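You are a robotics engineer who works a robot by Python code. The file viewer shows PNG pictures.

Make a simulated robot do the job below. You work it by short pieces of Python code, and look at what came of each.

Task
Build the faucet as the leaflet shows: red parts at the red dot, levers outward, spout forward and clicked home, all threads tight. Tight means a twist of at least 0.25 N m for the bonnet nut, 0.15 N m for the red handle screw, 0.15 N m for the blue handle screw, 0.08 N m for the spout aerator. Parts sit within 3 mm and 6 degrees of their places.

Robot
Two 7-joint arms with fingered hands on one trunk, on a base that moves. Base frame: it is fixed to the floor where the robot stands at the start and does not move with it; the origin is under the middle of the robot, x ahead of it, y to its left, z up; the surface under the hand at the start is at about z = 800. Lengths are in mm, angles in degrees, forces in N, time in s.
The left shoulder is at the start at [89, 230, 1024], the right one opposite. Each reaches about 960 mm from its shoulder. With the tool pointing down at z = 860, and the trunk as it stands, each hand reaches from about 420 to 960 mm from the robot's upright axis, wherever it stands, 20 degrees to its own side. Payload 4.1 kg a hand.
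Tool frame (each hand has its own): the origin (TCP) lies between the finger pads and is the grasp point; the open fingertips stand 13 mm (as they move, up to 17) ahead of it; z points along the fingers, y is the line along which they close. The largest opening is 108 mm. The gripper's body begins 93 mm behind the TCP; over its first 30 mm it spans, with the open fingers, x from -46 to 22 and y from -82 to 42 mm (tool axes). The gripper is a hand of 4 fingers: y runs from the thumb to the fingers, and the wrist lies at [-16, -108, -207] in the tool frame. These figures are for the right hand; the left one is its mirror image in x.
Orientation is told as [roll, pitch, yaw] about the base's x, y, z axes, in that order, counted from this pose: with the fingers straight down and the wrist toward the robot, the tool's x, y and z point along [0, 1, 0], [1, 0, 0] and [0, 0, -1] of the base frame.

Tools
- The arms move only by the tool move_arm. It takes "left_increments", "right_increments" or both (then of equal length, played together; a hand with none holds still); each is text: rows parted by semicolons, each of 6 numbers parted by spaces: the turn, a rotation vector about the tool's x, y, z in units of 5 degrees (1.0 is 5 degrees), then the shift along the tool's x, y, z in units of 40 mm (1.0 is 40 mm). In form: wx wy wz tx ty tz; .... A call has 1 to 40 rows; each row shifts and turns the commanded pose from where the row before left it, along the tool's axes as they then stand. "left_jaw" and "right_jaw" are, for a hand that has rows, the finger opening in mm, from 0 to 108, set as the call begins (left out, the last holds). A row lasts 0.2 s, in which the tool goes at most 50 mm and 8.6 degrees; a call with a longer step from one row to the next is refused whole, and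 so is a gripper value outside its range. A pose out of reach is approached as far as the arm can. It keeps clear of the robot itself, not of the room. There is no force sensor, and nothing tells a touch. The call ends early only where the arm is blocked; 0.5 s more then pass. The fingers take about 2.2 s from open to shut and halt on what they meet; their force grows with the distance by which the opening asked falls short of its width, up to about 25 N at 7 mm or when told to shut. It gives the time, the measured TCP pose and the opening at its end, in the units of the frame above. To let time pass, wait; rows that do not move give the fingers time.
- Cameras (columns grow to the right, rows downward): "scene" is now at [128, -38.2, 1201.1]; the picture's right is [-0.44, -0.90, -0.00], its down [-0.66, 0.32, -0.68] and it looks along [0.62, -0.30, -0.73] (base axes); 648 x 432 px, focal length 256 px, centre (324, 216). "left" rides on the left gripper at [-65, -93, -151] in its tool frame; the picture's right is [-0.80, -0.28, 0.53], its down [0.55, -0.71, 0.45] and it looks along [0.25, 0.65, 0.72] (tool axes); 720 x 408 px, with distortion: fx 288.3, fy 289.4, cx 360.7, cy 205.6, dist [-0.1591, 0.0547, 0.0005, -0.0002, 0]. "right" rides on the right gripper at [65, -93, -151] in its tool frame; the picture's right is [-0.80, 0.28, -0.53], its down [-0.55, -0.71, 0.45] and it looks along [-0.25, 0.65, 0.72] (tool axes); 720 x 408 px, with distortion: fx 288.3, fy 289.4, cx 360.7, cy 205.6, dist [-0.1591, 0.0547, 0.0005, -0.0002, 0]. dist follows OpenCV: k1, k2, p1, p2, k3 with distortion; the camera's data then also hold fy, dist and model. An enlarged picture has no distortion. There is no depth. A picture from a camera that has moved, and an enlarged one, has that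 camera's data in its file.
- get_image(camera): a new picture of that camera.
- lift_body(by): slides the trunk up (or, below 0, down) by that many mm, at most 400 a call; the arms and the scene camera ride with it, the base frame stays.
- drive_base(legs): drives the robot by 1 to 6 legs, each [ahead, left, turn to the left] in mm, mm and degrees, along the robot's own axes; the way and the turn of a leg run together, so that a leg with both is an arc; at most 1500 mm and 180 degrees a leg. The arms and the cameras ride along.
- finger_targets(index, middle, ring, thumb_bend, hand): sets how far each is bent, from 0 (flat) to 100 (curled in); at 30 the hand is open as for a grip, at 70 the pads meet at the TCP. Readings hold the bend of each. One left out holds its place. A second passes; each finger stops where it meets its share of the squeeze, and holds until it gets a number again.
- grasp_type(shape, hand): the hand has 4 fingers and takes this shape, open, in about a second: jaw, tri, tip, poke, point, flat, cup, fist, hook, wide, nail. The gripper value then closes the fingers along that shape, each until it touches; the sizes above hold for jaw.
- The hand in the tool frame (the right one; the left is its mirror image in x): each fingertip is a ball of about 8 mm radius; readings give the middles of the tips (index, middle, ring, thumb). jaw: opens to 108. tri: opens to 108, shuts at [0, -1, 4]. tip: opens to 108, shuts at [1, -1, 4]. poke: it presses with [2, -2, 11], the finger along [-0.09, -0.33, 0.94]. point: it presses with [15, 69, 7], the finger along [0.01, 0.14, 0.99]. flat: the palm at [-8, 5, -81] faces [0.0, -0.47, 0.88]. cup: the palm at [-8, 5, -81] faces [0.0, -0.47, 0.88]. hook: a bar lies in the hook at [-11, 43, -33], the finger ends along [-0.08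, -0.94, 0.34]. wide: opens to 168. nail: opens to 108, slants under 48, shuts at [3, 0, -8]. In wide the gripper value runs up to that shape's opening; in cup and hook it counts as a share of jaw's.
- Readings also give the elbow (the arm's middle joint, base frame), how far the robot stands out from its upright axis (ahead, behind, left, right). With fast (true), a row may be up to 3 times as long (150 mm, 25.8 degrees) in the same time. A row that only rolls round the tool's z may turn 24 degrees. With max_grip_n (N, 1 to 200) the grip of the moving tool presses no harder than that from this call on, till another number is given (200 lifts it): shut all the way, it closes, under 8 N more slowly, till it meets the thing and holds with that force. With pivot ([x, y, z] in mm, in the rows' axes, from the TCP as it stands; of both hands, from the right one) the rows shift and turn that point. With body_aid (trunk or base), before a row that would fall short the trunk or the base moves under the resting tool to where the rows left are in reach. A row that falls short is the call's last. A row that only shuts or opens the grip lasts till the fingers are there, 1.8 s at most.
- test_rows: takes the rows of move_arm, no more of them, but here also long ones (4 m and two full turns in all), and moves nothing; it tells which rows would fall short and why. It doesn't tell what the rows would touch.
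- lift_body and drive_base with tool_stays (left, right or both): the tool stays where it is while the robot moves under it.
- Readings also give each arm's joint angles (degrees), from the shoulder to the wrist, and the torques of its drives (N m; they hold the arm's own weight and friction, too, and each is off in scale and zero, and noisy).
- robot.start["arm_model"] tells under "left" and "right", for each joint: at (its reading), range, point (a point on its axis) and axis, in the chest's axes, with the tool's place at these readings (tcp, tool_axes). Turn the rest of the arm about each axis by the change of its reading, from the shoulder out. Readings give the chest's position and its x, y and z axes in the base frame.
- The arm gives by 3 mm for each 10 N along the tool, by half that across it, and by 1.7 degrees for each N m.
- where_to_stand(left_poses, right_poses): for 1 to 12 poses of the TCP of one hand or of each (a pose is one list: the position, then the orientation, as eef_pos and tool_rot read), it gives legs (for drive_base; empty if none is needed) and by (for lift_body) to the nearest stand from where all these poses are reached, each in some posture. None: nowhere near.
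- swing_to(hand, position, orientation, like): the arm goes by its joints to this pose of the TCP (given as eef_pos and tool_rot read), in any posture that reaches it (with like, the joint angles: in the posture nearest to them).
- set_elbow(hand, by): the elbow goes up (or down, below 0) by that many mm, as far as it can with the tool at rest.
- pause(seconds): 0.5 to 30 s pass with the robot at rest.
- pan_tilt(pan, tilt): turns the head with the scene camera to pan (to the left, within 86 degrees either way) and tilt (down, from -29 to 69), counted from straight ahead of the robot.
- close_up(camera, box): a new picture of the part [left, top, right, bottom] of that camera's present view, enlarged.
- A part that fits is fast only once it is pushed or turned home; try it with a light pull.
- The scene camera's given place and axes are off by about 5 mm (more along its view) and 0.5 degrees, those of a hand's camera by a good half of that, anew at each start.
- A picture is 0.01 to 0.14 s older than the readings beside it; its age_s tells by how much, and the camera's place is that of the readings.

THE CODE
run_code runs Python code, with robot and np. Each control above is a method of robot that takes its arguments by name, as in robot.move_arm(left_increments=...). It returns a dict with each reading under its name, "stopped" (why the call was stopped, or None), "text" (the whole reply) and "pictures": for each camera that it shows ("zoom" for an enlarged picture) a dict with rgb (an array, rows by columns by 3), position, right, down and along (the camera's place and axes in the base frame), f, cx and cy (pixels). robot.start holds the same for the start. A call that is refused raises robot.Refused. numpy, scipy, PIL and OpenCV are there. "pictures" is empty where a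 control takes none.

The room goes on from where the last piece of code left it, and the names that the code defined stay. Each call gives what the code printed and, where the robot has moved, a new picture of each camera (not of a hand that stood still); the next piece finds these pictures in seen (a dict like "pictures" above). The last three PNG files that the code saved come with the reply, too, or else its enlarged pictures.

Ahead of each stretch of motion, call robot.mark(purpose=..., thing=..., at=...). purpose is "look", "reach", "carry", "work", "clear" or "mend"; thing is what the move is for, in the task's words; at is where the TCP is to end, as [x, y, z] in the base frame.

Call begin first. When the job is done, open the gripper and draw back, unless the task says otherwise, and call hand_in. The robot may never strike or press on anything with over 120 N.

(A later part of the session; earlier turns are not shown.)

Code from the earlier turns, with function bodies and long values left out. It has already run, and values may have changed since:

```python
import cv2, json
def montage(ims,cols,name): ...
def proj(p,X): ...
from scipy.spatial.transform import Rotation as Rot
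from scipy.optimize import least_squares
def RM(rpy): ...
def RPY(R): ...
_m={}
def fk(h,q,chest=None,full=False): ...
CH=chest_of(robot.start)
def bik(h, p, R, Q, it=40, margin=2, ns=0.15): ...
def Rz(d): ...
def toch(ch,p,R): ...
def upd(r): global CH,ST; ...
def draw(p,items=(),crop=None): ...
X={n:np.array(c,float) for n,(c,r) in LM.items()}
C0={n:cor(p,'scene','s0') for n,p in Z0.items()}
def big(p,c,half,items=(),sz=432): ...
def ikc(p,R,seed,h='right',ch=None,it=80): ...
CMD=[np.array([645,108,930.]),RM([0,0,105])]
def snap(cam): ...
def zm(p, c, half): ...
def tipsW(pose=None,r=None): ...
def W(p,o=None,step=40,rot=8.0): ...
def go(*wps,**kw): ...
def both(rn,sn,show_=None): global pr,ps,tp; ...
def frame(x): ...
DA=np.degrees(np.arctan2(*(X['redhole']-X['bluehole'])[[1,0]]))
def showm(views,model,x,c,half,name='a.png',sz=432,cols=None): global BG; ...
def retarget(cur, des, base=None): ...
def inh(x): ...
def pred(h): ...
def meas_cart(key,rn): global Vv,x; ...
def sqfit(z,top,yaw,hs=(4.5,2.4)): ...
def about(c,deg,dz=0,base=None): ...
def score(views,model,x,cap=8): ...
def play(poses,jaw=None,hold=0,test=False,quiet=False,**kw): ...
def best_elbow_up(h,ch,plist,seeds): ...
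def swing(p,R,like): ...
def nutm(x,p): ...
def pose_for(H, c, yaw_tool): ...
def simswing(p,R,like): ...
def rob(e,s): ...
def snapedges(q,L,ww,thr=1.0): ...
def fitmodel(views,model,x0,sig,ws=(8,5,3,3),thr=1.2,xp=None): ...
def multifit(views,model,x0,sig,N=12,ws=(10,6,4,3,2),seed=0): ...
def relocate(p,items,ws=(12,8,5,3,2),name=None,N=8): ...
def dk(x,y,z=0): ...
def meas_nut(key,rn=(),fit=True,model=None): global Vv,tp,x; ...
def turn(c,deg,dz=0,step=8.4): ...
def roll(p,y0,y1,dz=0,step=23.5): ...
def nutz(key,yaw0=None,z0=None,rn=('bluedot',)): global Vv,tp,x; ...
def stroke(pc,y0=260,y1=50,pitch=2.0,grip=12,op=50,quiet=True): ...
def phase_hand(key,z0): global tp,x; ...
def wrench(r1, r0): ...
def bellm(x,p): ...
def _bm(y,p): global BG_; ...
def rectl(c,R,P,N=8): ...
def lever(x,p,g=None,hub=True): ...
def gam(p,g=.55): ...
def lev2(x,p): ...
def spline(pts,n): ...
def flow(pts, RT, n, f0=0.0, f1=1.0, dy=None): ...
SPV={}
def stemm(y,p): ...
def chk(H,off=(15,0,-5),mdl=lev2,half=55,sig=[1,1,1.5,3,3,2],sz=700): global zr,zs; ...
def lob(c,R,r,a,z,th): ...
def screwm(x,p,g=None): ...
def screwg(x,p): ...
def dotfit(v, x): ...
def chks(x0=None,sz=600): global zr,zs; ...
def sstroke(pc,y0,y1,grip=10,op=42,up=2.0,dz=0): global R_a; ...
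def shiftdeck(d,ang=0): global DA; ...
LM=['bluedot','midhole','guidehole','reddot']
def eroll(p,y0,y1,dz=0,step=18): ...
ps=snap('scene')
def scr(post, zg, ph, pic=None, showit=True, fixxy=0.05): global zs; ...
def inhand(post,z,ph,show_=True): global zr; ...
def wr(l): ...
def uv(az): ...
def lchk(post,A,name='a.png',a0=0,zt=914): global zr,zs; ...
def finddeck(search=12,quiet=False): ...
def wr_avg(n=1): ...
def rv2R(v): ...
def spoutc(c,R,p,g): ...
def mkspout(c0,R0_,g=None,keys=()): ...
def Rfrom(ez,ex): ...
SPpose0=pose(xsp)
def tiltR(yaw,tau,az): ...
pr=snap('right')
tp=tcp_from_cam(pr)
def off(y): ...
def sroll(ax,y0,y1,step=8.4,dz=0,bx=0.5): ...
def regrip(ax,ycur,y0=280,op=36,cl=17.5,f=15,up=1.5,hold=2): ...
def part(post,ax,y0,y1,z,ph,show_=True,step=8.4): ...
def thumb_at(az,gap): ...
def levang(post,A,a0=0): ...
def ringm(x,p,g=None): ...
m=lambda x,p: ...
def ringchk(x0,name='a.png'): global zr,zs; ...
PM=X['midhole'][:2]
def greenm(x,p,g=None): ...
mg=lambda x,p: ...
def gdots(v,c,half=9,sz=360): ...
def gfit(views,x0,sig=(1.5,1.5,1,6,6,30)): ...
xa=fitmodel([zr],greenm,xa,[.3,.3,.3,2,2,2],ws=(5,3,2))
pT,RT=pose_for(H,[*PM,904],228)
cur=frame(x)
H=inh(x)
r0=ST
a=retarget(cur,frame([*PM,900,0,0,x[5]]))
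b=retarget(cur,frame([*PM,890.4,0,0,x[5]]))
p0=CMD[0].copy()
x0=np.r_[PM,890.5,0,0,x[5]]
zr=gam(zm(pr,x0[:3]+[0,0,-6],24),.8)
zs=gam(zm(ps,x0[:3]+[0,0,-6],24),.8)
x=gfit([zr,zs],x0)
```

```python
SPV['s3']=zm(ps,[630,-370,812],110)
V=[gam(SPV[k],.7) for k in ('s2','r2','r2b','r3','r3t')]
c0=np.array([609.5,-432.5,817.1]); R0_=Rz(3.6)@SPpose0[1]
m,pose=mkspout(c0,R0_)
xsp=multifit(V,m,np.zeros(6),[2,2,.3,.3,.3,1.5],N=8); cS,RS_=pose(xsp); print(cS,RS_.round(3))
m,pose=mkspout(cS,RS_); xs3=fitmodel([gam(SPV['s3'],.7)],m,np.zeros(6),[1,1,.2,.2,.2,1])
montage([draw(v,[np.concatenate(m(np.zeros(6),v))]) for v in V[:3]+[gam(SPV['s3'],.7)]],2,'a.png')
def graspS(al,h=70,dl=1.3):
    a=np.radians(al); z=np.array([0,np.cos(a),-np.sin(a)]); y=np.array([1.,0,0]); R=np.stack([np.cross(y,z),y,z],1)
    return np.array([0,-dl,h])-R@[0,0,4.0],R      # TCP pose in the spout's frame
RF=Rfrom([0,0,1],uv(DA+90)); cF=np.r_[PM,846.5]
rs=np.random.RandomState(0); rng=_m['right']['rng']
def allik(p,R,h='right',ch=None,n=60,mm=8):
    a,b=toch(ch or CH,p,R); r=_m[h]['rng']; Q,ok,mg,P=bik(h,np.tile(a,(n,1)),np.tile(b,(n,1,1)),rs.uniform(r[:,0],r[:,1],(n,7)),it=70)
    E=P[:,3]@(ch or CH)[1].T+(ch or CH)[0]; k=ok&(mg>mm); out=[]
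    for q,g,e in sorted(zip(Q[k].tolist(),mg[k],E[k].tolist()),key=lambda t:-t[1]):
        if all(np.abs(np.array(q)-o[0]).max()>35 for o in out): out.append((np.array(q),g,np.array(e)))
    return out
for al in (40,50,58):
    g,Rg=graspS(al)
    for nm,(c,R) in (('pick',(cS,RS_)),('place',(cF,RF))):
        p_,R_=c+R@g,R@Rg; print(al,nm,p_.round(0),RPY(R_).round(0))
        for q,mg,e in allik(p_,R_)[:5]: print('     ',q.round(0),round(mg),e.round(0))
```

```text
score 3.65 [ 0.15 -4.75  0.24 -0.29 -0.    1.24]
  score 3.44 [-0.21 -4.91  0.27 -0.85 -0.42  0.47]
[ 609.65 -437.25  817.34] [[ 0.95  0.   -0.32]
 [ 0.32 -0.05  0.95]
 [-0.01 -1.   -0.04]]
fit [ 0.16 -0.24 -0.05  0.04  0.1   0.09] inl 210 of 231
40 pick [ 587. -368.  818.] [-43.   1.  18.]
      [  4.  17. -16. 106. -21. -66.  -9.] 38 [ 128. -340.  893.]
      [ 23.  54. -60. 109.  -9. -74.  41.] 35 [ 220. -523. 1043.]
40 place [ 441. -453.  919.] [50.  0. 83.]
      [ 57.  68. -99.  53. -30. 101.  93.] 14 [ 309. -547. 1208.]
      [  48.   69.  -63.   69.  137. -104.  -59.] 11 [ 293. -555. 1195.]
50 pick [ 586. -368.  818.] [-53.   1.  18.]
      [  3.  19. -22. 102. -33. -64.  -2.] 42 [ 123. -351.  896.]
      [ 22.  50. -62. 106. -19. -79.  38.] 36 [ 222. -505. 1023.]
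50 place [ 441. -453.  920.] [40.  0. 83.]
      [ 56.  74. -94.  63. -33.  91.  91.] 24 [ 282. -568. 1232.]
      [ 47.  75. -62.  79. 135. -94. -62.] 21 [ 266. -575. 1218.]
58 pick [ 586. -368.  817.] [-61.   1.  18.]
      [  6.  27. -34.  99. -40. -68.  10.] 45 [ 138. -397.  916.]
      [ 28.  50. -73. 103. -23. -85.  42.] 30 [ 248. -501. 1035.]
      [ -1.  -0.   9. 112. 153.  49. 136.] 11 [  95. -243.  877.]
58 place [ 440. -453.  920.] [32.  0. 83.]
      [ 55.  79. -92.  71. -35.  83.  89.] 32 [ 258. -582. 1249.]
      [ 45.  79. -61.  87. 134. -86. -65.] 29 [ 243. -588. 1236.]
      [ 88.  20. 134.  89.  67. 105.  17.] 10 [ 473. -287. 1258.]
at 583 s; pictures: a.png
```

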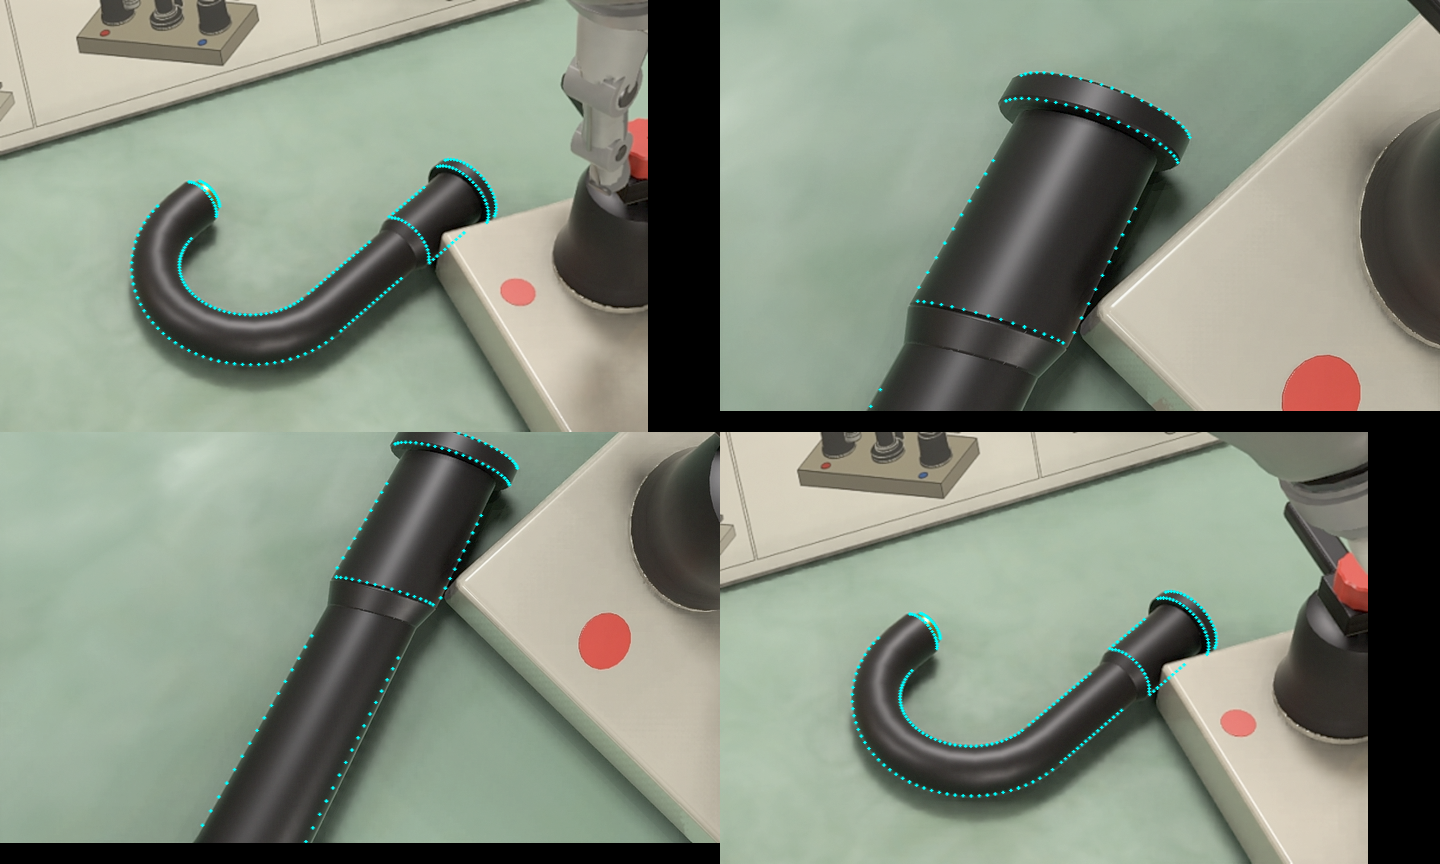

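```python
g,Rg=graspS(48,70,1.2); pk,Rk=cS+RS_@g,RS_@Rg; hov=pk-40*Rk[:,2]+[0,0,8]
print(pk,RPY(Rk),hov)
def simq(q0,q1,n=11,held=None):
    for s in np.linspace(0,1,n):
        p,R,P,_=fk('right',q0+(q1-q0)*s,None,True); cam=p+R@[65,-93,-151]; low=min((p+R@np.array(c))[2] for c in ([20,30,10],[-20,30,10],[0,-30,10],[-45,45,-50],[22,45,-50],[65,-93,-151]))
        txt=''
        if held is not None:
            c=p+R@held[0]; Rs=R@held[1]; txt=' flange %s tip %s top %s'%(c.round(0),(c+Rs@[89,0,89]).round(0),(c+Rs@[45,0,161]).round(0))
        print(p.round(0),RPY(R).round(0),'low %.0f'%low,'wrist',P[5].round(0),'elbow',P[3].round(0),txt)
qh=ikc(hov,Rk,[22,50,-62,106,-19,-79,38])[0]; print(qh)
q0=ikc(CMD[0]+[10,30,45],CMD[1],ST['right_joint angles'])[0]; simq(q0,qh)
print('--- with the spout')
HS=(Rg.T@(-g),Rg.T)
ql=ikc(pk+[0,15,90],Rk,qh)[0]; qp=ikc(cF+RF@g+[0,0,75],RF@Rg,[56,74,-94,63,-33,91,91])[0]; print(ql,qp); simq(ql,qp,held=HS)
```

```text
[ 586.52 -367.94  817.92] [-50.59   0.82  18.46] [ 577.08 -338.51  851.31]
[ 14.57  40.   -46.88 111.35 -21.37 -81.95  21.29]
[ 448. -421.  959.] [   1.   -2. -132.] low 948 wrist [ 510. -322. 1162.] elbow [ 327. -532. 1343.] 
[ 464. -313.  910.] [  -8.   17. -137.] low 890 wrist [ 505. -293. 1140.] elbow [ 340. -527. 1308.] 
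[ 480. -205.  895.] [ -22.   32. -150.] low 865 wrist [ 498. -267. 1120.] elbow [ 348. -522. 1270.] 
[ 504. -113.  910.] [ -43.   41. -175.] low 874 wrist [ 490. -245. 1103.] elbow [ 350. -518. 1229.] 
[539. -51. 943.] [-66.  39. 155.] low 907 wrist [ 482. -227. 1087.] elbow [ 345. -513. 1187.] 
[584. -29. 979.] [-81.  28. 130.] low 945 wrist [ 474. -214. 1073.] elbow [ 334. -507. 1145.] 
[ 630.  -50. 1001.] [-85.  14. 108.] low 972 wrist [ 466. -206. 1059.] elbow [ 316. -501. 1104.] 
[ 665. -105.  997.] [-82.   2.  88.] low 957 wrist [ 458. -204. 1046.] elbow [ 293. -493. 1065.] 
[ 673. -183.  966.] [-72.  -6.  65.] low 939 wrist [ 450. -207. 1031.] elbow [ 263. -485. 1029.] 
[ 645. -266.  912.] [-60.  -7.  41.] low 894 wrist [ 441. -216. 1015.] elbow [ 228. -475.  997.] 
[ 577. -339.  851.] [-51.   1.  18.] low 829 wrist [ 429. -230.  997.] elbow [ 189. -463.  969.] 
--- with the spout
[ 11.44  31.03 -30.98 115.98 -21.06 -83.14   2.22] [ 61.25  79.45 -93.44  67.94 -32.74  96.59  97.51]
[ 587. -353.  908.] [-51.   1.  18.] low 886 wrist [ 439. -245. 1054.] elbow [ 177. -419.  936.]  flange [ 610. -422.  907.] tip [ 666. -310.  902.] top [ 601. -255.  899.]
[ 654. -301.  927.] [-52. -11.  32.] low 911 wrist [ 461. -240. 1044.] elbow [ 206. -442.  961.]  flange [ 692. -364.  929.] tip [ 721. -241.  939.] top [ 647. -203.  925.]
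[ 695. -246.  938.] [-53. -18.  46.] low 923 wrist [ 482. -244. 1035.] elbow [ 232. -463.  989.]  flange [ 748. -297.  941.] tip [ 744. -173.  961.] top [ 664. -152.  942.]
[ 711. -197.  937.] [-52. -22.  61.] low 920 wrist [ 503. -257. 1027.] elbow [ 254. -482. 1020.]  flange [ 774. -233.  938.] tip [ 738. -116.  967.] top [ 657. -115.  946.]
[ 704. -167.  925.] [-47. -24.  73.] low 907 wrist [ 523. -280. 1022.] elbow [ 272. -500. 1054.]  flange [ 774. -187.  920.] tip [713. -83. 958.] top [ 632. -101.  941.]
[ 680. -163.  906.] [-38. -23.  82.] low 887 wrist [ 543. -313. 1023.] elbow [ 285. -516. 1090.]  flange [ 751. -166.  891.] tip [675. -79. 940.] top [ 598. -114.  935.]
[ 643. -187.  889.] [-25. -21.  87.] low 870 wrist [ 561. -354. 1031.] elbow [ 293. -531. 1128.]  flange [ 709. -179.  859.] tip [ 631. -104.  924.] top [ 562. -152.  934.]
[ 598. -236.  883.] [-10. -18.  89.] low 865 wrist [ 575. -403. 1046.] elbow [ 296. -544. 1165.]  flange [ 653. -222.  838.] tip [ 584. -154.  918.] top [ 527. -208.  946.]
[ 548. -304.  897.] [  7. -14.  88.] low 880 wrist [ 584. -458. 1069.] elbow [ 293. -556. 1202.]  flange [ 587. -291.  837.] tip [ 538. -220.  929.] top [ 495. -275.  976.]
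[ 495. -379.  934.] [25. -7. 86.] low 921 wrist [ 586. -517. 1100.] elbow [ 284. -567. 1237.]  flange [ 513. -372.  864.] tip [ 492. -293.  960.] top [ 467. -343. 1022.]
[ 441. -453.  994.] [42. -0. 83.] low 974 wrist [ 578. -578. 1137.] elbow [ 271. -576. 1270.]  flange [ 437. -453.  921.] tip [ 447. -364. 1010.] top [ 442. -408. 1082.]
at 583 s; pictures: none, as the robot has not moved
```

```python
def follow(poses,q,ch=None,it=12,ns=.05):
    out=[]
    for p,R in poses:
        a,b=toch(ch or CH,p,R); Q,ok,mg,P=bik('right',a[None],b[None],np.array(q,float)[None],it=it,ns=ns); q=Q[0]; out.append((q,ok[0],mg[0],(ch or CH)[1]@P[0,3]+(ch or CH)[0]))
    return out
for tgt,yw in (([540,-345,925],50),([560,-345,900],40),([520,-330,900],45)):
    P=flow([[445,-440,945],[490,-385,950],tgt],RM([0,0,yw]),24,dy=yw-228)
    F=follow(P,ST['right_joint angles']); print(tgt,yw,F[-1][0].round(0),F[-1][1],F[-1][3].round(0))
    qh=ikc(hov,Rk,[28,56,-66,108,-19,-82,42],it=12)[0]; print(qh.round(0)); simq(F[-1][0],qh,6)
```

```text
max step 11.1 max rot 7.42
[540, -345, 925] 50 [ 62.  86. -95. 101. -53.  23. 127.] True [ 238. -591. 1298.]
[ 27.  51. -66. 113. -14. -86.  38.]
[ 540. -345.  925.] [ 0. -0. 50.] low 915 wrist [ 483. -438. 1132.] elbow [ 238. -591. 1298.] 
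[ 603. -280.  927.] [-13. -15.  53.] low 910 wrist [ 484. -388. 1097.] elbow [ 261. -581. 1252.] 
[ 648. -252.  931.] [-26. -24.  51.] low 911 wrist [ 477. -340. 1065.] elbow [ 273. -568. 1201.] 
[ 665. -264.  922.] [-37. -24.  43.] low 902 wrist [ 464. -298. 1037.] elbow [ 274. -551. 1146.] 
[ 643. -300.  892.] [-45. -16.  31.] low 877 wrist [ 448. -261. 1015.] elbow [ 264. -531. 1091.] 
[ 577. -339.  851.] [-51.   1.  18.] low 829 wrist [ 429. -230.  997.] elbow [ 243. -507. 1039.] 
max step 12.5 max rot 7.83
[560, -345, 900] 40 [  69.   83. -105.   99.  -59.   14.  142.] True [ 264. -578. 1301.]
[ 27.  51. -66. 113. -14. -86.  38.]
[ 560. -345.  900.] [ 0. -0. 40.] low 890 wrist [ 488. -427. 1107.] elbow [ 264. -578. 1301.] 
[ 614. -273.  908.] [-11. -16.  46.] low 890 wrist [ 486. -374. 1076.] elbow [ 283. -569. 1255.] 
[ 653. -241.  919.] [-24. -25.  47.] low 898 wrist [ 477. -326. 1049.] elbow [ 292. -557. 1202.] 
[ 667. -253.  916.] [-36. -26.  40.] low 895 wrist [ 463. -285. 1027.] elbow [ 287. -543. 1146.] 
[ 643. -293.  890.] [-44. -17.  30.] low 874 wrist [ 447. -253. 1010.] elbow [ 271. -527. 1091.] 
[ 577. -339.  851.] [-51.   1.  18.] low 829 wrist [ 429. -230.  997.] elbow [ 243. -507. 1039.] 
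max step 11.8 max rot 7.63
[520, -330, 900] 45 [  67.   85. -104.  105.  -62.   13.  141.] True [ 247. -586. 1305.]
[ 27.  51. -66. 113. -14. -86.  38.]
[ 520. -330.  900.] [ 0. -0. 45.] low 890 wrist [ 455. -418. 1107.] elbow [ 247. -586. 1305.] 
[ 583. -260.  913.] [-11. -16.  50.] low 895 wrist [ 460. -369. 1080.] elbow [ 270. -576. 1258.] 
[ 632. -232.  927.] [-25. -26.  50.] low 906 wrist [ 458. -323. 1055.] elbow [ 282. -563. 1206.] 
[ 655. -247.  924.] [-37. -27.  42.] low 903 wrist [ 451. -284. 1033.] elbow [ 282. -548. 1149.] 
[ 639. -291.  895.] [-45. -18.  31.] low 879 wrist [ 441. -253. 1014.] elbow [ 268. -529. 1092.] 
[ 577. -339.  851.] [-51.   1.  18.] low 829 wrist [ 429. -230.  997.] elbow [ 243. -507. 1039.]
at 583 s; pictures: none, as the robot has not moved
```

```python
hov=pk-45*Rk[:,2]+[0,0,18]
robot.mark(purpose='reach',thing='spout',at=pk.round(1).tolist())
P=flow([[443,-443,938],[468,-405,942],[495,-365,925]],RM([0,0,58]),22,dy=58-228)
play(P,jaw=42)
qh=ikc(hov,Rk,[28,56,-66,108,-19,-82,42],it=12)[0]; simq(np.array(ST['right_joint angles']),qh,7)
```

```text
max step 8.5 max rot 7.73
t 587.8 pos [495.1, -365.2, 925.8] rot [-0.2, 0.0, 58.3] open 42.5 stop None
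  q [46.8, 90.9, -79.0, 104.7, -51.9, 29.0, 115.4] elbow [190.6, -607.1, 1290.2] chest [4.7, -1.0, 1262.7]
  tips [[9.2, 28.2, 4.0], [-10.3, 28.5, 4.0], [-26.9, -6.7, -59.7], [-2.8, -28.3, 3.2]] bend [55.0, 55.0, 95.0, 54.0] tq [10.95, 13.36, 8.61, -1.26, 1.16, -0.19, -0.04]
  cmd [ 495. -365.  925.] [ 0.  0. 58.] dev [ 0.1 -0.2  0.8]
[ 493. -362.  928.] [-0.  0. 58.] low 918 wrist [ 449. -462. 1135.] elbow [ 191. -606. 1290.] 
[ 559. -307.  929.] [-12. -13.  58.] low 913 wrist [ 455. -420. 1106.] elbow [ 214. -599. 1251.] 
[ 611. -279.  936.] [-24. -21.  55.] low 916 wrist [ 457. -379. 1080.] elbow [ 231. -588. 1210.] 
[ 644. -277.  935.] [-34. -24.  49.] low 915 wrist [ 454. -339. 1057.] elbow [ 242. -573. 1168.] 
[ 650. -293.  921.] [-41. -21.  39.] low 903 wrist [ 448. -300. 1038.] elbow [ 248. -555. 1126.] 
[ 628. -316.  894.] [-46. -13.  28.] low 880 wrist [ 439. -262. 1022.] elbow [ 249. -532. 1084.] 
[ 576. -335.  864.] [-51.   1.  18.] low 842 wrist [ 428. -226. 1010.] elbow [ 244. -506. 1044.]
at 588 s; pictures: scene, right
```

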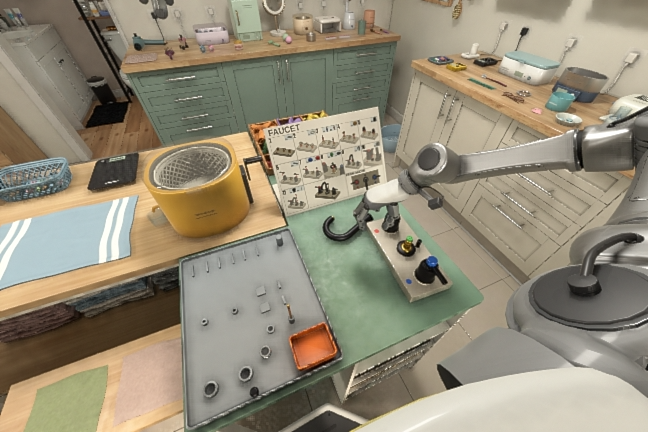

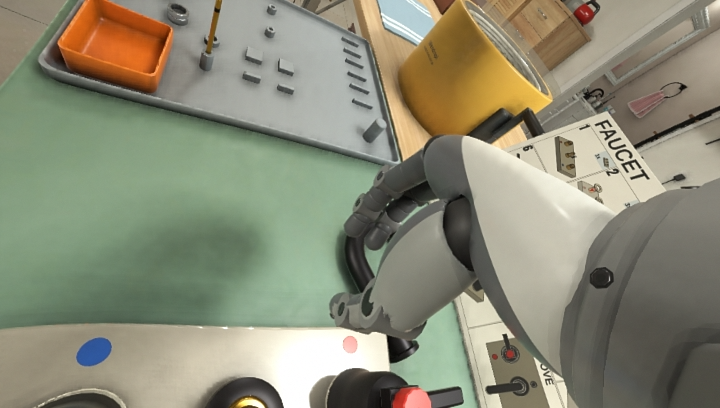

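```python
swing(hov,Rk,qh)
both(LM,LM)
mid=cS+RS_@[20,0,70]
zr=gam(zm(pr,mid,75),.7); zs=gam(zm(ps,mid,90),.7)
m,pose=mkspout(cS,RS_); xs_=multifit([zr],m,np.zeros(6),[1,1,1,.1,.1,.1],N=5)
c1,R1_=pose(xs_); print('riser point in tool',(c1+R1_@[0,0,70]-tp[0])@tp[1],'by scene',(cS+RS_@[0,0,70]-tp[0])@tp[1],'planned',(cS+RS_@[0,0,70]-CMD[0])@CMD[1])
montage([draw(v,[np.concatenate(m(xs_,v))]) for v in (zr,zs)],2,'a.png')
```

```text
like [ 17.02  42.63 -49.96 113.24 -19.31 -84.42  23.81] True 30.58498300726353 [ 201.3  -473.29  986.19]
t 590.4 pos [577.2, -333.9, 865.2] rot [-50.3, 0.8, 18.6] open 42.3 stop None
  q [15.6, 41.3, -48.0, 113.7, -20.2, -84.1, 21.9] elbow [196.4, -471.6, 979.1] chest [5.7, -1.5, 1262.6]
  tips [[9.2, 28.2, 4.0], [-10.3, 28.5, 4.0], [-26.9, -6.7, -59.7], [-2.8, -28.3, 3.2]] bend [55.0, 55.0, 95.0, 54.0] tq [10.92, 5.68, 6.75, 4.05, -1.48, 0.15, 0.0]
   r437 corr [-0.03  0.32 -0.85  0.01 -0.02  0.02] used ['reddot'] bad []
   s438 corr [-0.03 -0.03  0.02 -0.    0.01 -0.01] used ['guidehole', 'reddot'] bad []
tcp by cam [ 575.06 -334.51  862.96] [-50.16   0.78  18.5 ] vs cmd [-0.84  0.32 -1.52]
  score 5.38 [ 0.39 -0.97 -0.38  0.1   0.05  0.04]
  score 5.38 [ 0.41 -1.03 -0.4   0.1   0.05  0.05]
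riser point in tool [12.32  0.87 61.75] by scene [12.8   0.86 60.79] planned [14.8   0.26 61.23]
at 590 s; pictures: scene, right, a.png
```

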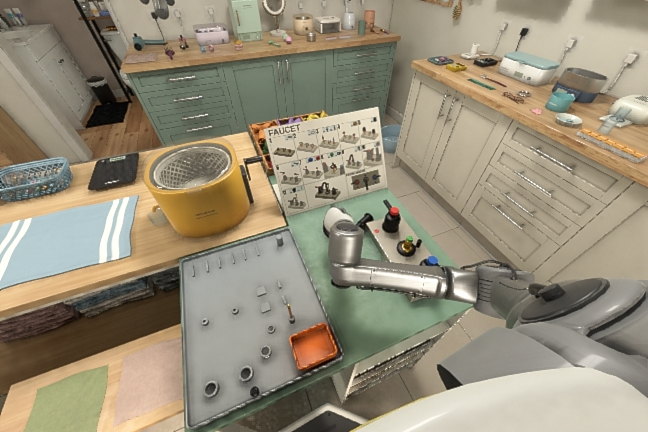

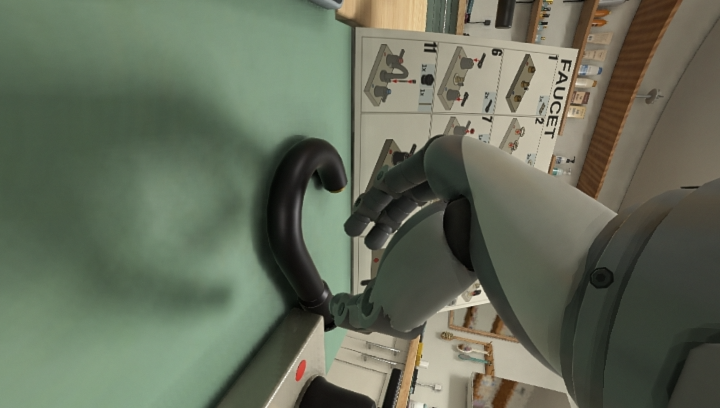

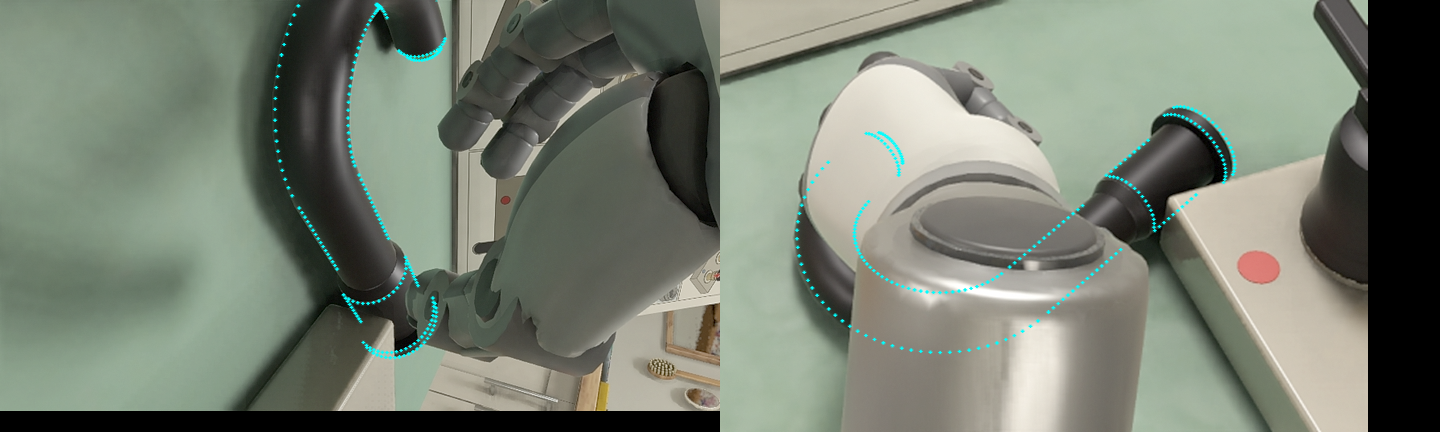

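```python
import inspect
pr=snap('right'); ps=snap('scene')
from PIL import Image
Image.fromarray(pr['rgb']).resize((1440,816),Image.LANCZOS).save('a.png')
Image.fromarray(ps['rgb']).resize((1296,864),Image.LANCZOS).save('b.png')
print(ps['position'],ps['along'])
print(ST.keys())
```

```text
[ 129.9  -37.5 1471.4] [ 0.61 -0.3  -0.73]
dict_keys(['stopped', 'text', 'time_s', 'left_eef_pos', 'left_tool_rot', 'left_opening', 'left_shape', 'left_bend', 'left_fingertips', 'left_joint angles', 'left_joint torques', 'left_elbow', 'right_eef_pos', 'right_tool_rot', 'right_opening', 'right_shape', 'right_bend', 'right_fingertips', 'right_joint angles', 'right_joint torques', 'right_elbow', 'trunk travel left (down, up)', 'robot x, y, heading', 'stands out', 'chest position', 'chest axes', 'head pan, tilt', 'pictures'])
at 590 s; pictures: a.png, b.png
```

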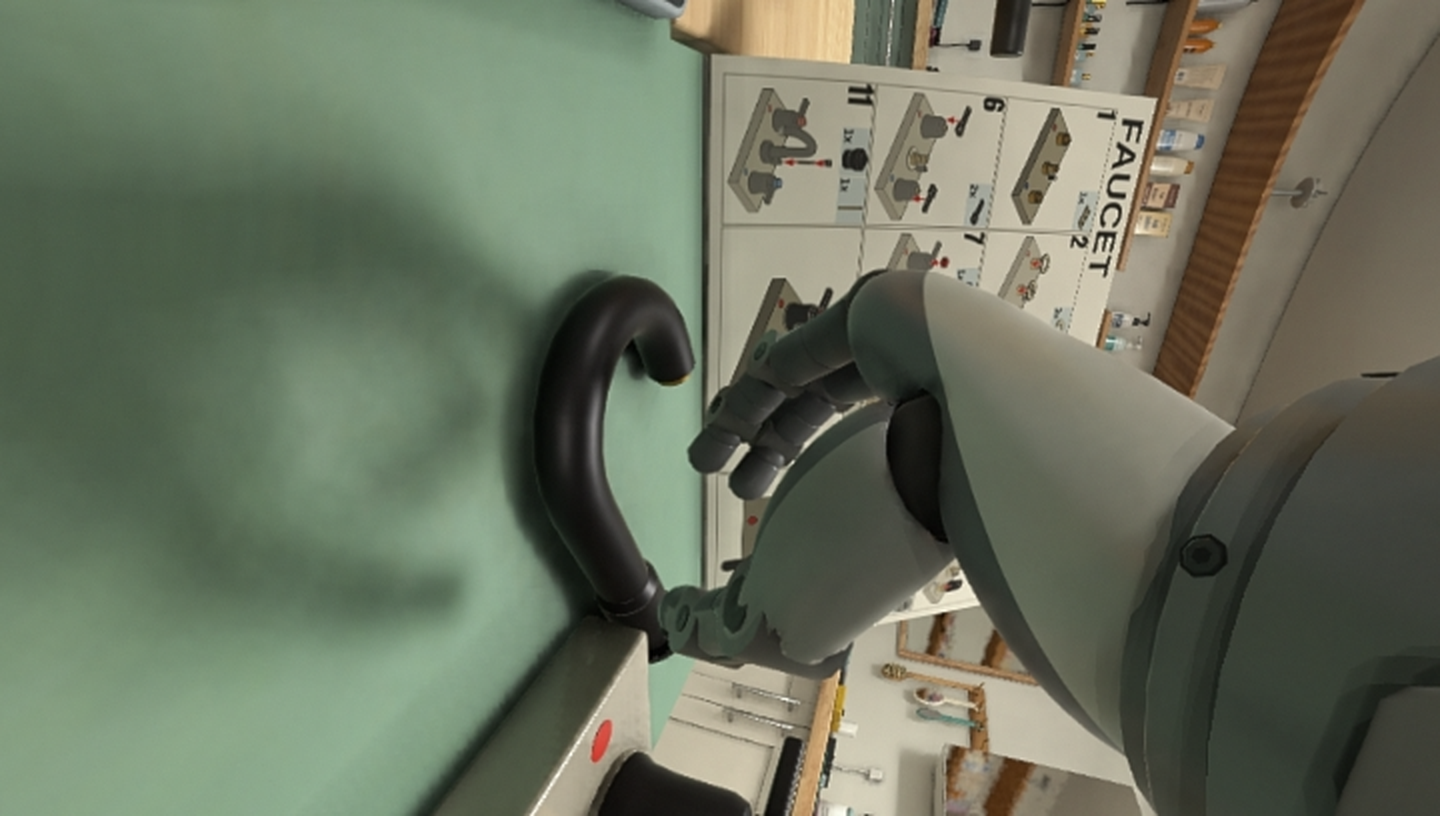

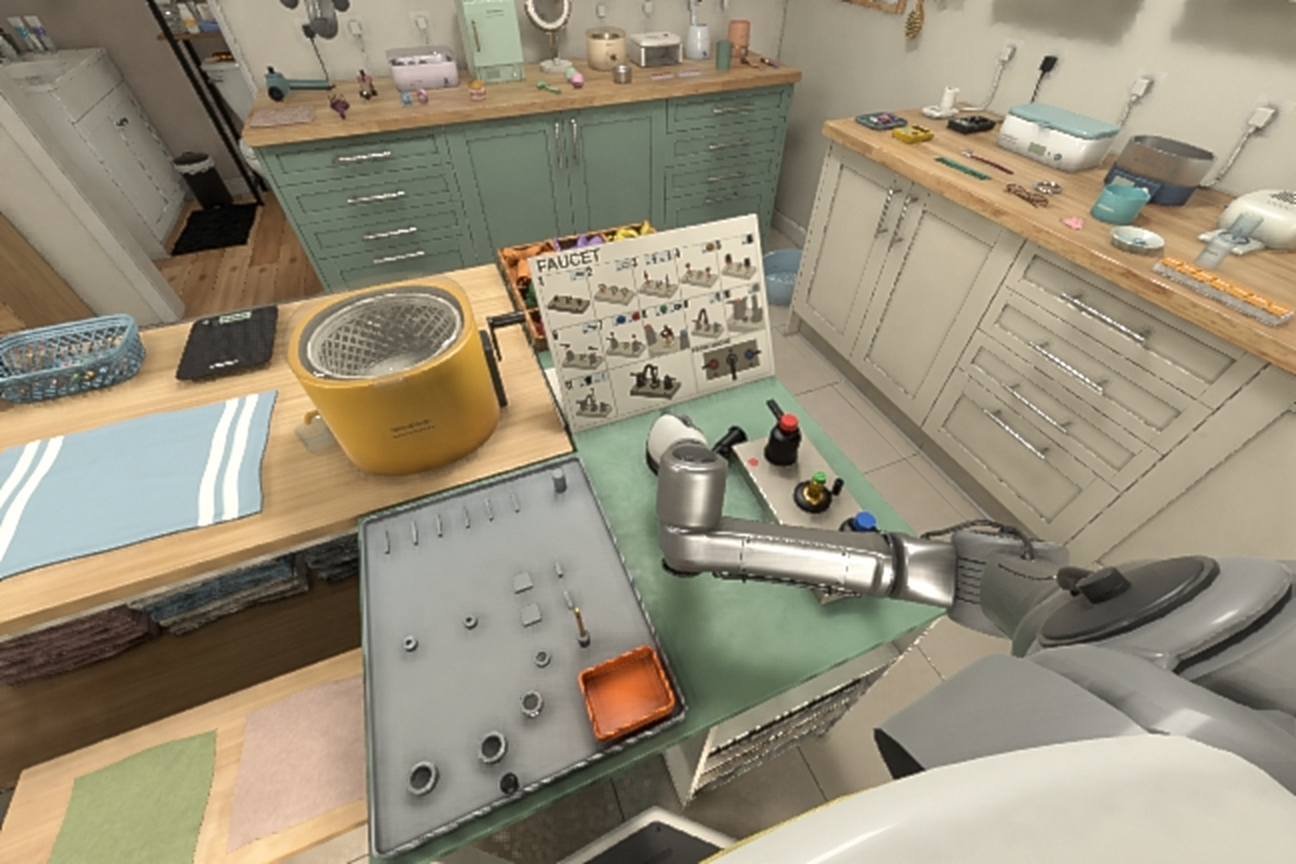

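```python
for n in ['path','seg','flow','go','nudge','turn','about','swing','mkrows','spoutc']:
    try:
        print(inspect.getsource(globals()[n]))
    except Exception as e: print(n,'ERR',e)
z=robot.close_up(camera='scene',box=[320,105,400,200])['pictures']['zoom']
Image.fromarray(z['rgb']).save('a.png')
z=robot.close_up(camera='scene',box=[275,165,355,218])['pictures']['zoom']
Image.fromarray(z['rgb']).save('b.png')
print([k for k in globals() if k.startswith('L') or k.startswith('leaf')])
print(C0.keys())
```

```text
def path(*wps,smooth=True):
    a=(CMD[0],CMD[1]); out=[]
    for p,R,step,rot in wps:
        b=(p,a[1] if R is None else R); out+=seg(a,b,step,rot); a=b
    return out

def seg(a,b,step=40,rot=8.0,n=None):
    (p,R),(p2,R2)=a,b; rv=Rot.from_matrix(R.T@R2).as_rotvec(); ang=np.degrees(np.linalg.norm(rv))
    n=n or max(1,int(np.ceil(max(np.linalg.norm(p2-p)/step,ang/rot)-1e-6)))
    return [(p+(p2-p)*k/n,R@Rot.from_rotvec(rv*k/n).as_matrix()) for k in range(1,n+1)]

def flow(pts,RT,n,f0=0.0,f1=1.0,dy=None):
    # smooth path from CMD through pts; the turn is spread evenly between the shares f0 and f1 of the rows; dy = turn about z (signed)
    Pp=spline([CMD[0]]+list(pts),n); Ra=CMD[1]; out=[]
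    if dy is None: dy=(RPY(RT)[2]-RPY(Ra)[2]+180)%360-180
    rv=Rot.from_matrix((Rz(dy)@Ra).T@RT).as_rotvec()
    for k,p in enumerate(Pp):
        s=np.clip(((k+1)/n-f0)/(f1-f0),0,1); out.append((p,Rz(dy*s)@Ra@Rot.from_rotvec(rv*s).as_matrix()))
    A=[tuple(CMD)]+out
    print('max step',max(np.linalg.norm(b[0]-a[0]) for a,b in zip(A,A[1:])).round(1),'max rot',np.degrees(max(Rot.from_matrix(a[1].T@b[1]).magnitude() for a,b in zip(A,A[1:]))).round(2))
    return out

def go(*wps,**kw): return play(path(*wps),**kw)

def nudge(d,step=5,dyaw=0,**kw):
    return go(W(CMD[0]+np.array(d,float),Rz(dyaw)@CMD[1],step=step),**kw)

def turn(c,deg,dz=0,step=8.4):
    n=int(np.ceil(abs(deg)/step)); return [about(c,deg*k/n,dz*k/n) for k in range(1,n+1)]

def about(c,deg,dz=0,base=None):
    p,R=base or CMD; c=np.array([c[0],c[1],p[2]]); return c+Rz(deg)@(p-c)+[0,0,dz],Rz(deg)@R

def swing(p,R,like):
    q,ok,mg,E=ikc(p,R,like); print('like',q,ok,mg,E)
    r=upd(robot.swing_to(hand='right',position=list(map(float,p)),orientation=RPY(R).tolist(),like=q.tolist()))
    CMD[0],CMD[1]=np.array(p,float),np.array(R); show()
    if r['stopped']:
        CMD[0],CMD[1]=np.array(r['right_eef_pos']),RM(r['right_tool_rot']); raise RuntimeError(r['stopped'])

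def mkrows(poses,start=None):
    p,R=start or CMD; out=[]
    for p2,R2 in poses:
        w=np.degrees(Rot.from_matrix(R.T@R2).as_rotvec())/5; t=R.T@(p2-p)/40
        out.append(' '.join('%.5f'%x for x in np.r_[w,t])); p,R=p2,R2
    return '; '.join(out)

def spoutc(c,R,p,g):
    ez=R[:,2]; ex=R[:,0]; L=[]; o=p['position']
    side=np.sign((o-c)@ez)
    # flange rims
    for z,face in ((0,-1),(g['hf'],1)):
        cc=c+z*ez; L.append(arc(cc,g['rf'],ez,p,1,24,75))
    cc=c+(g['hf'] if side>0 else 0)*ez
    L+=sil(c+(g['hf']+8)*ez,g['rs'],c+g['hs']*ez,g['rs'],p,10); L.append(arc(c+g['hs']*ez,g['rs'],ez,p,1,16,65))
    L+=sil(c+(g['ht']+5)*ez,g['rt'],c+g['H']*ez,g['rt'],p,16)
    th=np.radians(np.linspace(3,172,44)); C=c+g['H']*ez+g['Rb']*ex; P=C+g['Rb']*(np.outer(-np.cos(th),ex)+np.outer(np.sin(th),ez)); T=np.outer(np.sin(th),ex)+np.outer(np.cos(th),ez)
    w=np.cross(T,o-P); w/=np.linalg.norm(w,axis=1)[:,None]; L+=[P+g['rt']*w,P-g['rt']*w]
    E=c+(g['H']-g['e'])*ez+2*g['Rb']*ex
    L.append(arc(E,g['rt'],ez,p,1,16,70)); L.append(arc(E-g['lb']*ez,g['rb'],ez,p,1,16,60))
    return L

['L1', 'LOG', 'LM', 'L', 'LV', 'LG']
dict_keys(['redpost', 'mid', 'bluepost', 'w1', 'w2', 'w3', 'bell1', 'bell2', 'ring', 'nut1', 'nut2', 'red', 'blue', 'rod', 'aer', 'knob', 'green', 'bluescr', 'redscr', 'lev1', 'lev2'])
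at 590 s; pictures: a.png, b.png
```

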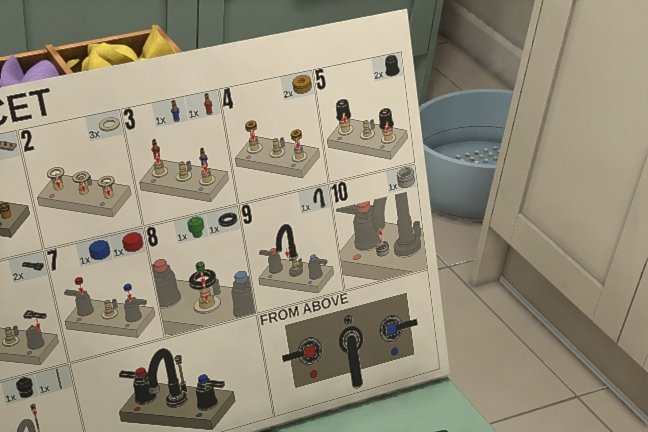

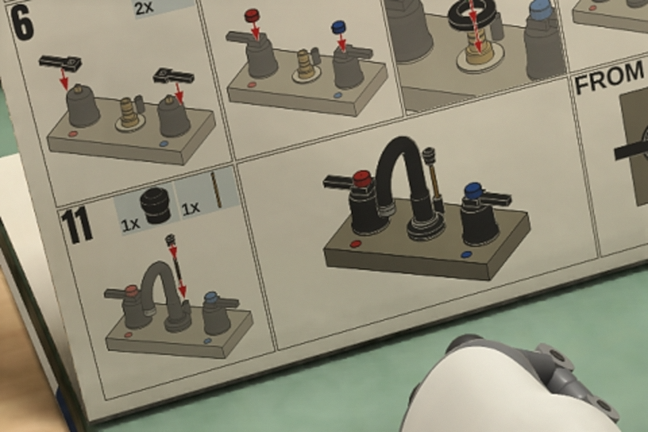

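```python
np.set_printoptions(precision=2,suppress=True,linewidth=160)
print(ST['right_fingertips'],ST['right_opening'])
aim=pk+Rk@np.array([-2,0.6,0])
print('aim',aim)
tw=tipsW((pk,Rk)); print('tips true',tw, 'in spout frame',(tw-cS)@RS_)
print('cS',cS,RS_)
PM=X['midhole'][:2]; print(PM,DA)
RF=Rfrom([0,0,1],uv(DA+90)); cF=np.r_[PM,846.5]
pF=cF+RF@g; RtF=RF@Rg; print(pF,RPY(RtF))
for q,m,e in allik(pF,RtF): print(q,m,e)
print(_m['right']['rng'])
print(CH)
```

```text
[[9.2, 28.2, 4.0], [-10.3, 28.5, 4.0], [-26.9, -6.7, -59.7], [-2.8, -28.3, 3.2]] 42.3
aim [ 587.51 -368.95  819.45]
tips true [[ 612.26 -356.44  807.87]
 [ 616.67 -368.02  822.93]
 [ 571.76 -342.24  876.69]
 [ 561.02 -380.93  818.46]] in spout frame [[ 28.2    5.64  76.16]
 [ 28.5   -8.85  63.11]
 [ -6.7  -63.81  99.34]
 [-28.3   -3.82  68.72]]
cS [ 609.65 -437.25  817.34] [[ 0.95  0.   -0.32]
 [ 0.32 -0.05  0.95]
 [-0.01 -1.   -0.05]]
[ 436.72 -452.66] -6.54481762250712
[ 440.57 -453.11  919.47] [42.    0.   83.46]
[ 55.86  73.04 -95.45  60.97 -32.41  93.17  91.44] 21.829818363254915 [ 288.15 -562.73 1229.33]
[ 46.01  73.   -60.44  76.96 134.83 -96.37 -61.39] 18.627699367623137 [ 269.99 -570.39 1211.54]
[[ -66.  170.]
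 [ -23.  147.]
 [-147.  147.]
 [   2.  144.]
 [-164.  164.]
 [-115.  115.]
 [-172.  172.]]
(array([   5.7,   -1.5, 1262.6]), array([[ 1.,  0.,  0.],
       [ 0.,  1., -0.],
       [-0.,  0.,  1.]]))
at 590 s; pictures: none, as the robot has not moved
```

```python
def spath(p0,R0,pts,RT,n,rotf):
    Pp=spline([p0]+list(pts),n); return [(p,rotf((k+1)/n)) for k,p in enumerate(Pp)]
def mkrot(Ra,RT,dy,fy,ft):
    rv=Rot.from_matrix((Rz(dy)@Ra).T@RT).as_rotvec()
    def f(s):
        a=np.clip((s-fy[0])/(fy[1]-fy[0]),0,1); b=np.clip((s-ft[0])/(ft[1]-ft[0]),0,1)
        return Rz(dy*a)@Ra@Rot.from_rotvec(rv*b).as_matrix()
    return f
q0=np.array(ST['right_joint angles'])
qk=follow([(aim,Rk)],q0,it=40)[0][0]; print(qk)
lift=[(aim+np.array([2,1,8.]),Rk),(aim+np.array([5,3,25.]),Rk),(aim+np.array([6,6,50.]),Rk)]
hF=pF+[0,0,62]
for dy,fy,ft in [(65,(0,1),(0,1)),(65,(0,.6),(0.2,1)),(65,(.4,1),(0,.8))]:
    ps_=spath(lift[-1][0],Rk,[np.array([570,-370,960.]),np.array([500,-405,995.]),hF],RtF,18,mkrot(Rk,RtF,dy,fy,ft))
    out=follow(lift+ps_,qk,it=20)
    print(dy,fy,ft)
    for (p,R),(q,ok,m,e) in list(zip(lift+ps_,out))[::2]:
        c=p+R@HS[0]
        print(p.round(0),q.round(0),ok,round(m),'elb',e.round(0),'flange',c.round(0))
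```

```text
[ 13.19  41.83 -46.56 104.94 -21.84 -74.06  24.85]
65 (0, 1) (0, 1)
[ 590. -368.  827.] [ 13.  42. -46. 106. -21. -75.  24.] True 38 elb [ 182. -472.  977.] flange [ 613. -437.  827.]
[ 594. -363.  869.] [ 15.  42. -43. 111. -18. -80.  19.] True 33 elb [ 192. -473.  981.] flange [ 617. -432.  869.]
[ 593. -363.  889.] [ 14.  48. -37. 118.  -2. -73.  15.] True 26 elb [ 182. -506. 1007.] flange [ 624. -428.  875.]
[ 588. -365.  917.] [ 14.  56. -32. 124.  18. -67.  12.] True 20 elb [ 178. -544. 1053.] flange [ 625. -422.  891.]
[ 578. -368.  946.] [ 15.  66. -27. 125.  42. -60.   6.] True 19 elb [ 175. -578. 1112.] flange [ 618. -415.  908.]
[ 561. -373.  969.] [ 18.  75. -25. 123.  68. -54.  -5.] True 21 elb [ 172. -599. 1170.] flange [ 602. -411.  921.]
[ 529. -389.  988.] [ 18.  81. -21. 119.  95. -56. -22.] True 25 elb [ 162. -610. 1212.] flange [ 566. -415.  931.]
[ 497. -407.  995.] [ 18.  82. -18. 111. 113. -68. -35.] True 33 elb [ 163. -611. 1216.] flange [ 527. -423.  930.]
[ 472. -425.  993.] [ 22.  79. -19. 102. 122. -82. -42.] True 33 elb [ 179. -605. 1204.] flange [ 492. -433.  923.]
[ 452. -442.  987.] [ 28.  76. -25.  92. 127. -95. -46.] True 20 elb [ 206. -595. 1196.] flange [ 461. -444.  915.]
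[ 441. -453.  981.] [  36.   73.  -36.   83.  130. -106.  -49.] True 9 elb [ 243. -581. 1195.] flange [ 437. -453.  908.]
65 (0, 0.6) (0.2, 1)
[ 590. -368.  827.] [ 13.  42. -46. 106. -21. -75.  24.] True 38 elb [ 182. -472.  977.] flange [ 613. -437.  827.]
[ 594. -363.  869.] [ 15.  42. -43. 111. -18. -80.  19.] True 33 elb [ 192. -473.  981.] flange [ 617. -432.  869.]
[ 593. -363.  889.] [ 13.  49. -42. 117. -14. -70.  14.] True 27 elb [ 173. -509. 1008.] flange [ 630. -426.  888.]
[ 588. -365.  917.] [ 11.  59. -40. 123.  -3. -58.  10.] True 21 elb [ 159. -553. 1058.] flange [ 637. -418.  913.]
[ 578. -368.  946.] [ 15.  75. -40. 127.  26. -43.   4.] True 17 elb [ 161. -599. 1158.] flange [ 635. -408.  926.]
[ 561. -373.  969.] [ 31.  89. -50. 126.  69. -31. -22.] True 18 elb [ 176. -611. 1263.] flange [ 620. -399.  934.]
[ 529. -389.  988.] [ 40.  91. -50. 117. 113. -46. -57.] True 27 elb [ 184. -608. 1295.] flange [ 583. -400.  940.]
[ 497. -407.  995.] [ 40.  89. -46. 109. 125. -64. -62.] True 35 elb [ 193. -606. 1286.] flange [ 539. -412.  936.]
[ 472. -425.  993.] [ 40.  86. -45. 101. 129. -78. -60.] True 35 elb [ 206. -603. 1269.] flange [ 500. -429.  926.]
[ 452. -442.  987.] [ 41.  82. -46.  92. 132. -90. -57.] True 25 elb [ 225. -595. 1248.] flange [ 465. -444.  915.]
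[ 441. -453.  981.] [  44.   77.  -50.   82.  135. -101.  -54.] True 14 elb [ 252. -582. 1227.] flange [ 437. -453.  908.]
65 (0.4, 1) (0, 0.8)
[ 590. -368.  827.] [ 13.  42. -46. 106. -21. -75.  24.] True 38 elb [ 182. -472.  977.] flange [ 613. -437.  827.]
[ 594. -363.  869.] [ 15.  42. -43. 111. -18. -80.  19.] True 33 elb [ 192. -473.  981.] flange [ 617. -432.  869.]
[ 593. -363.  889.] [ 15.  44. -35. 117.  -2. -80.  18.] True 27 elb [ 191. -487.  993.] flange [ 615. -431.  872.]
[ 588. -365.  917.] [ 15.  48. -28. 122.  16. -80.  19.] True 22 elb [ 193. -509. 1016.] flange [ 608. -427.  885.]
[ 578. -368.  946.] [ 15.  54. -20. 125.  34. -78.  22.] True 19 elb [ 187. -537. 1048.] flange [ 595. -421.  900.]
[ 561. -373.  969.] [ 13.  61. -12. 124.  57. -71.  17.] True 20 elb [ 168. -568. 1087.] flange [ 579. -415.  912.]
[ 529. -389.  988.] [ 11.  69.  -6. 117.  89. -67.  -1.] True 27 elb [ 151. -593. 1134.] flange [ 547. -414.  922.]
[ 497. -407.  995.] [ 14.  71.  -5. 105. 111. -78. -18.] True 37 elb [ 162. -595. 1147.] flange [ 508. -418.  924.]
[ 472. -425.  993.] [ 22.  69. -12.  90. 124. -95. -28.] True 20 elb [ 198. -586. 1150.] flange [ 471. -425.  920.]
[ 452. -442.  987.] [  28.   71.  -22.   85.  128. -103.  -38.] True 12 elb [ 220. -583. 1167.] flange [ 449. -441.  914.]
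[ 441. -453.  981.] [  35.   72.  -33.   83.  129. -107.  -48.] True 8 elb [ 241. -580. 1187.] flange [ 437. -453.  908.]
at 590 s; pictures: none, as the robot has not moved
```

```python
robot.mark(purpose='reach',thing='spout',at=aim.tolist())
p0=CMD[0].copy()
poses=[(p0+(aim-p0)*s,Rk) for s in (0.3,0.62,0.85,1.0)]
play(poses)
pr=snap('right'); ps=snap('scene')
mS,poseS=mkspout(cS,RS_)
Image.fromarray(pr['rgb']).resize((1440,816),Image.LANCZOS).save('a.png')
print(wr(ST))
```

```text
t 591.6 pos [587.5, -370.0, 819.3] rot [-50.4, 0.8, 18.4] open 42.5 stop None
  q [13.5, 42.5, -47.3, 105.5, -21.6, -74.5, 25.7] elbow [180.0, -475.7, 980.5] chest [5.6, -1.8, 1262.5]
  tips [[9.2, 28.2, 4.0], [-10.3, 28.5, 4.0], [-26.9, -6.7, -59.7], [-2.8, -28.3, 3.2]] bend [55.0, 55.0, 95.0, 54.0] tq [9.61, 7.58, 6.8, 4.14, -1.3, 0.13, 0.06]
  cmd [ 587.51 -368.95  819.45] [-50.59   0.82  18.46] dev [-0.01 -1.05 -0.15]
(array([ 0.39,  0.02, -0.03]), array([ 1.5 , -0.84,  0.03, -0.09]), array([1.1 , 3.48, 4.96, 0.07]))
at 592 s; pictures: scene, right, a.png
```

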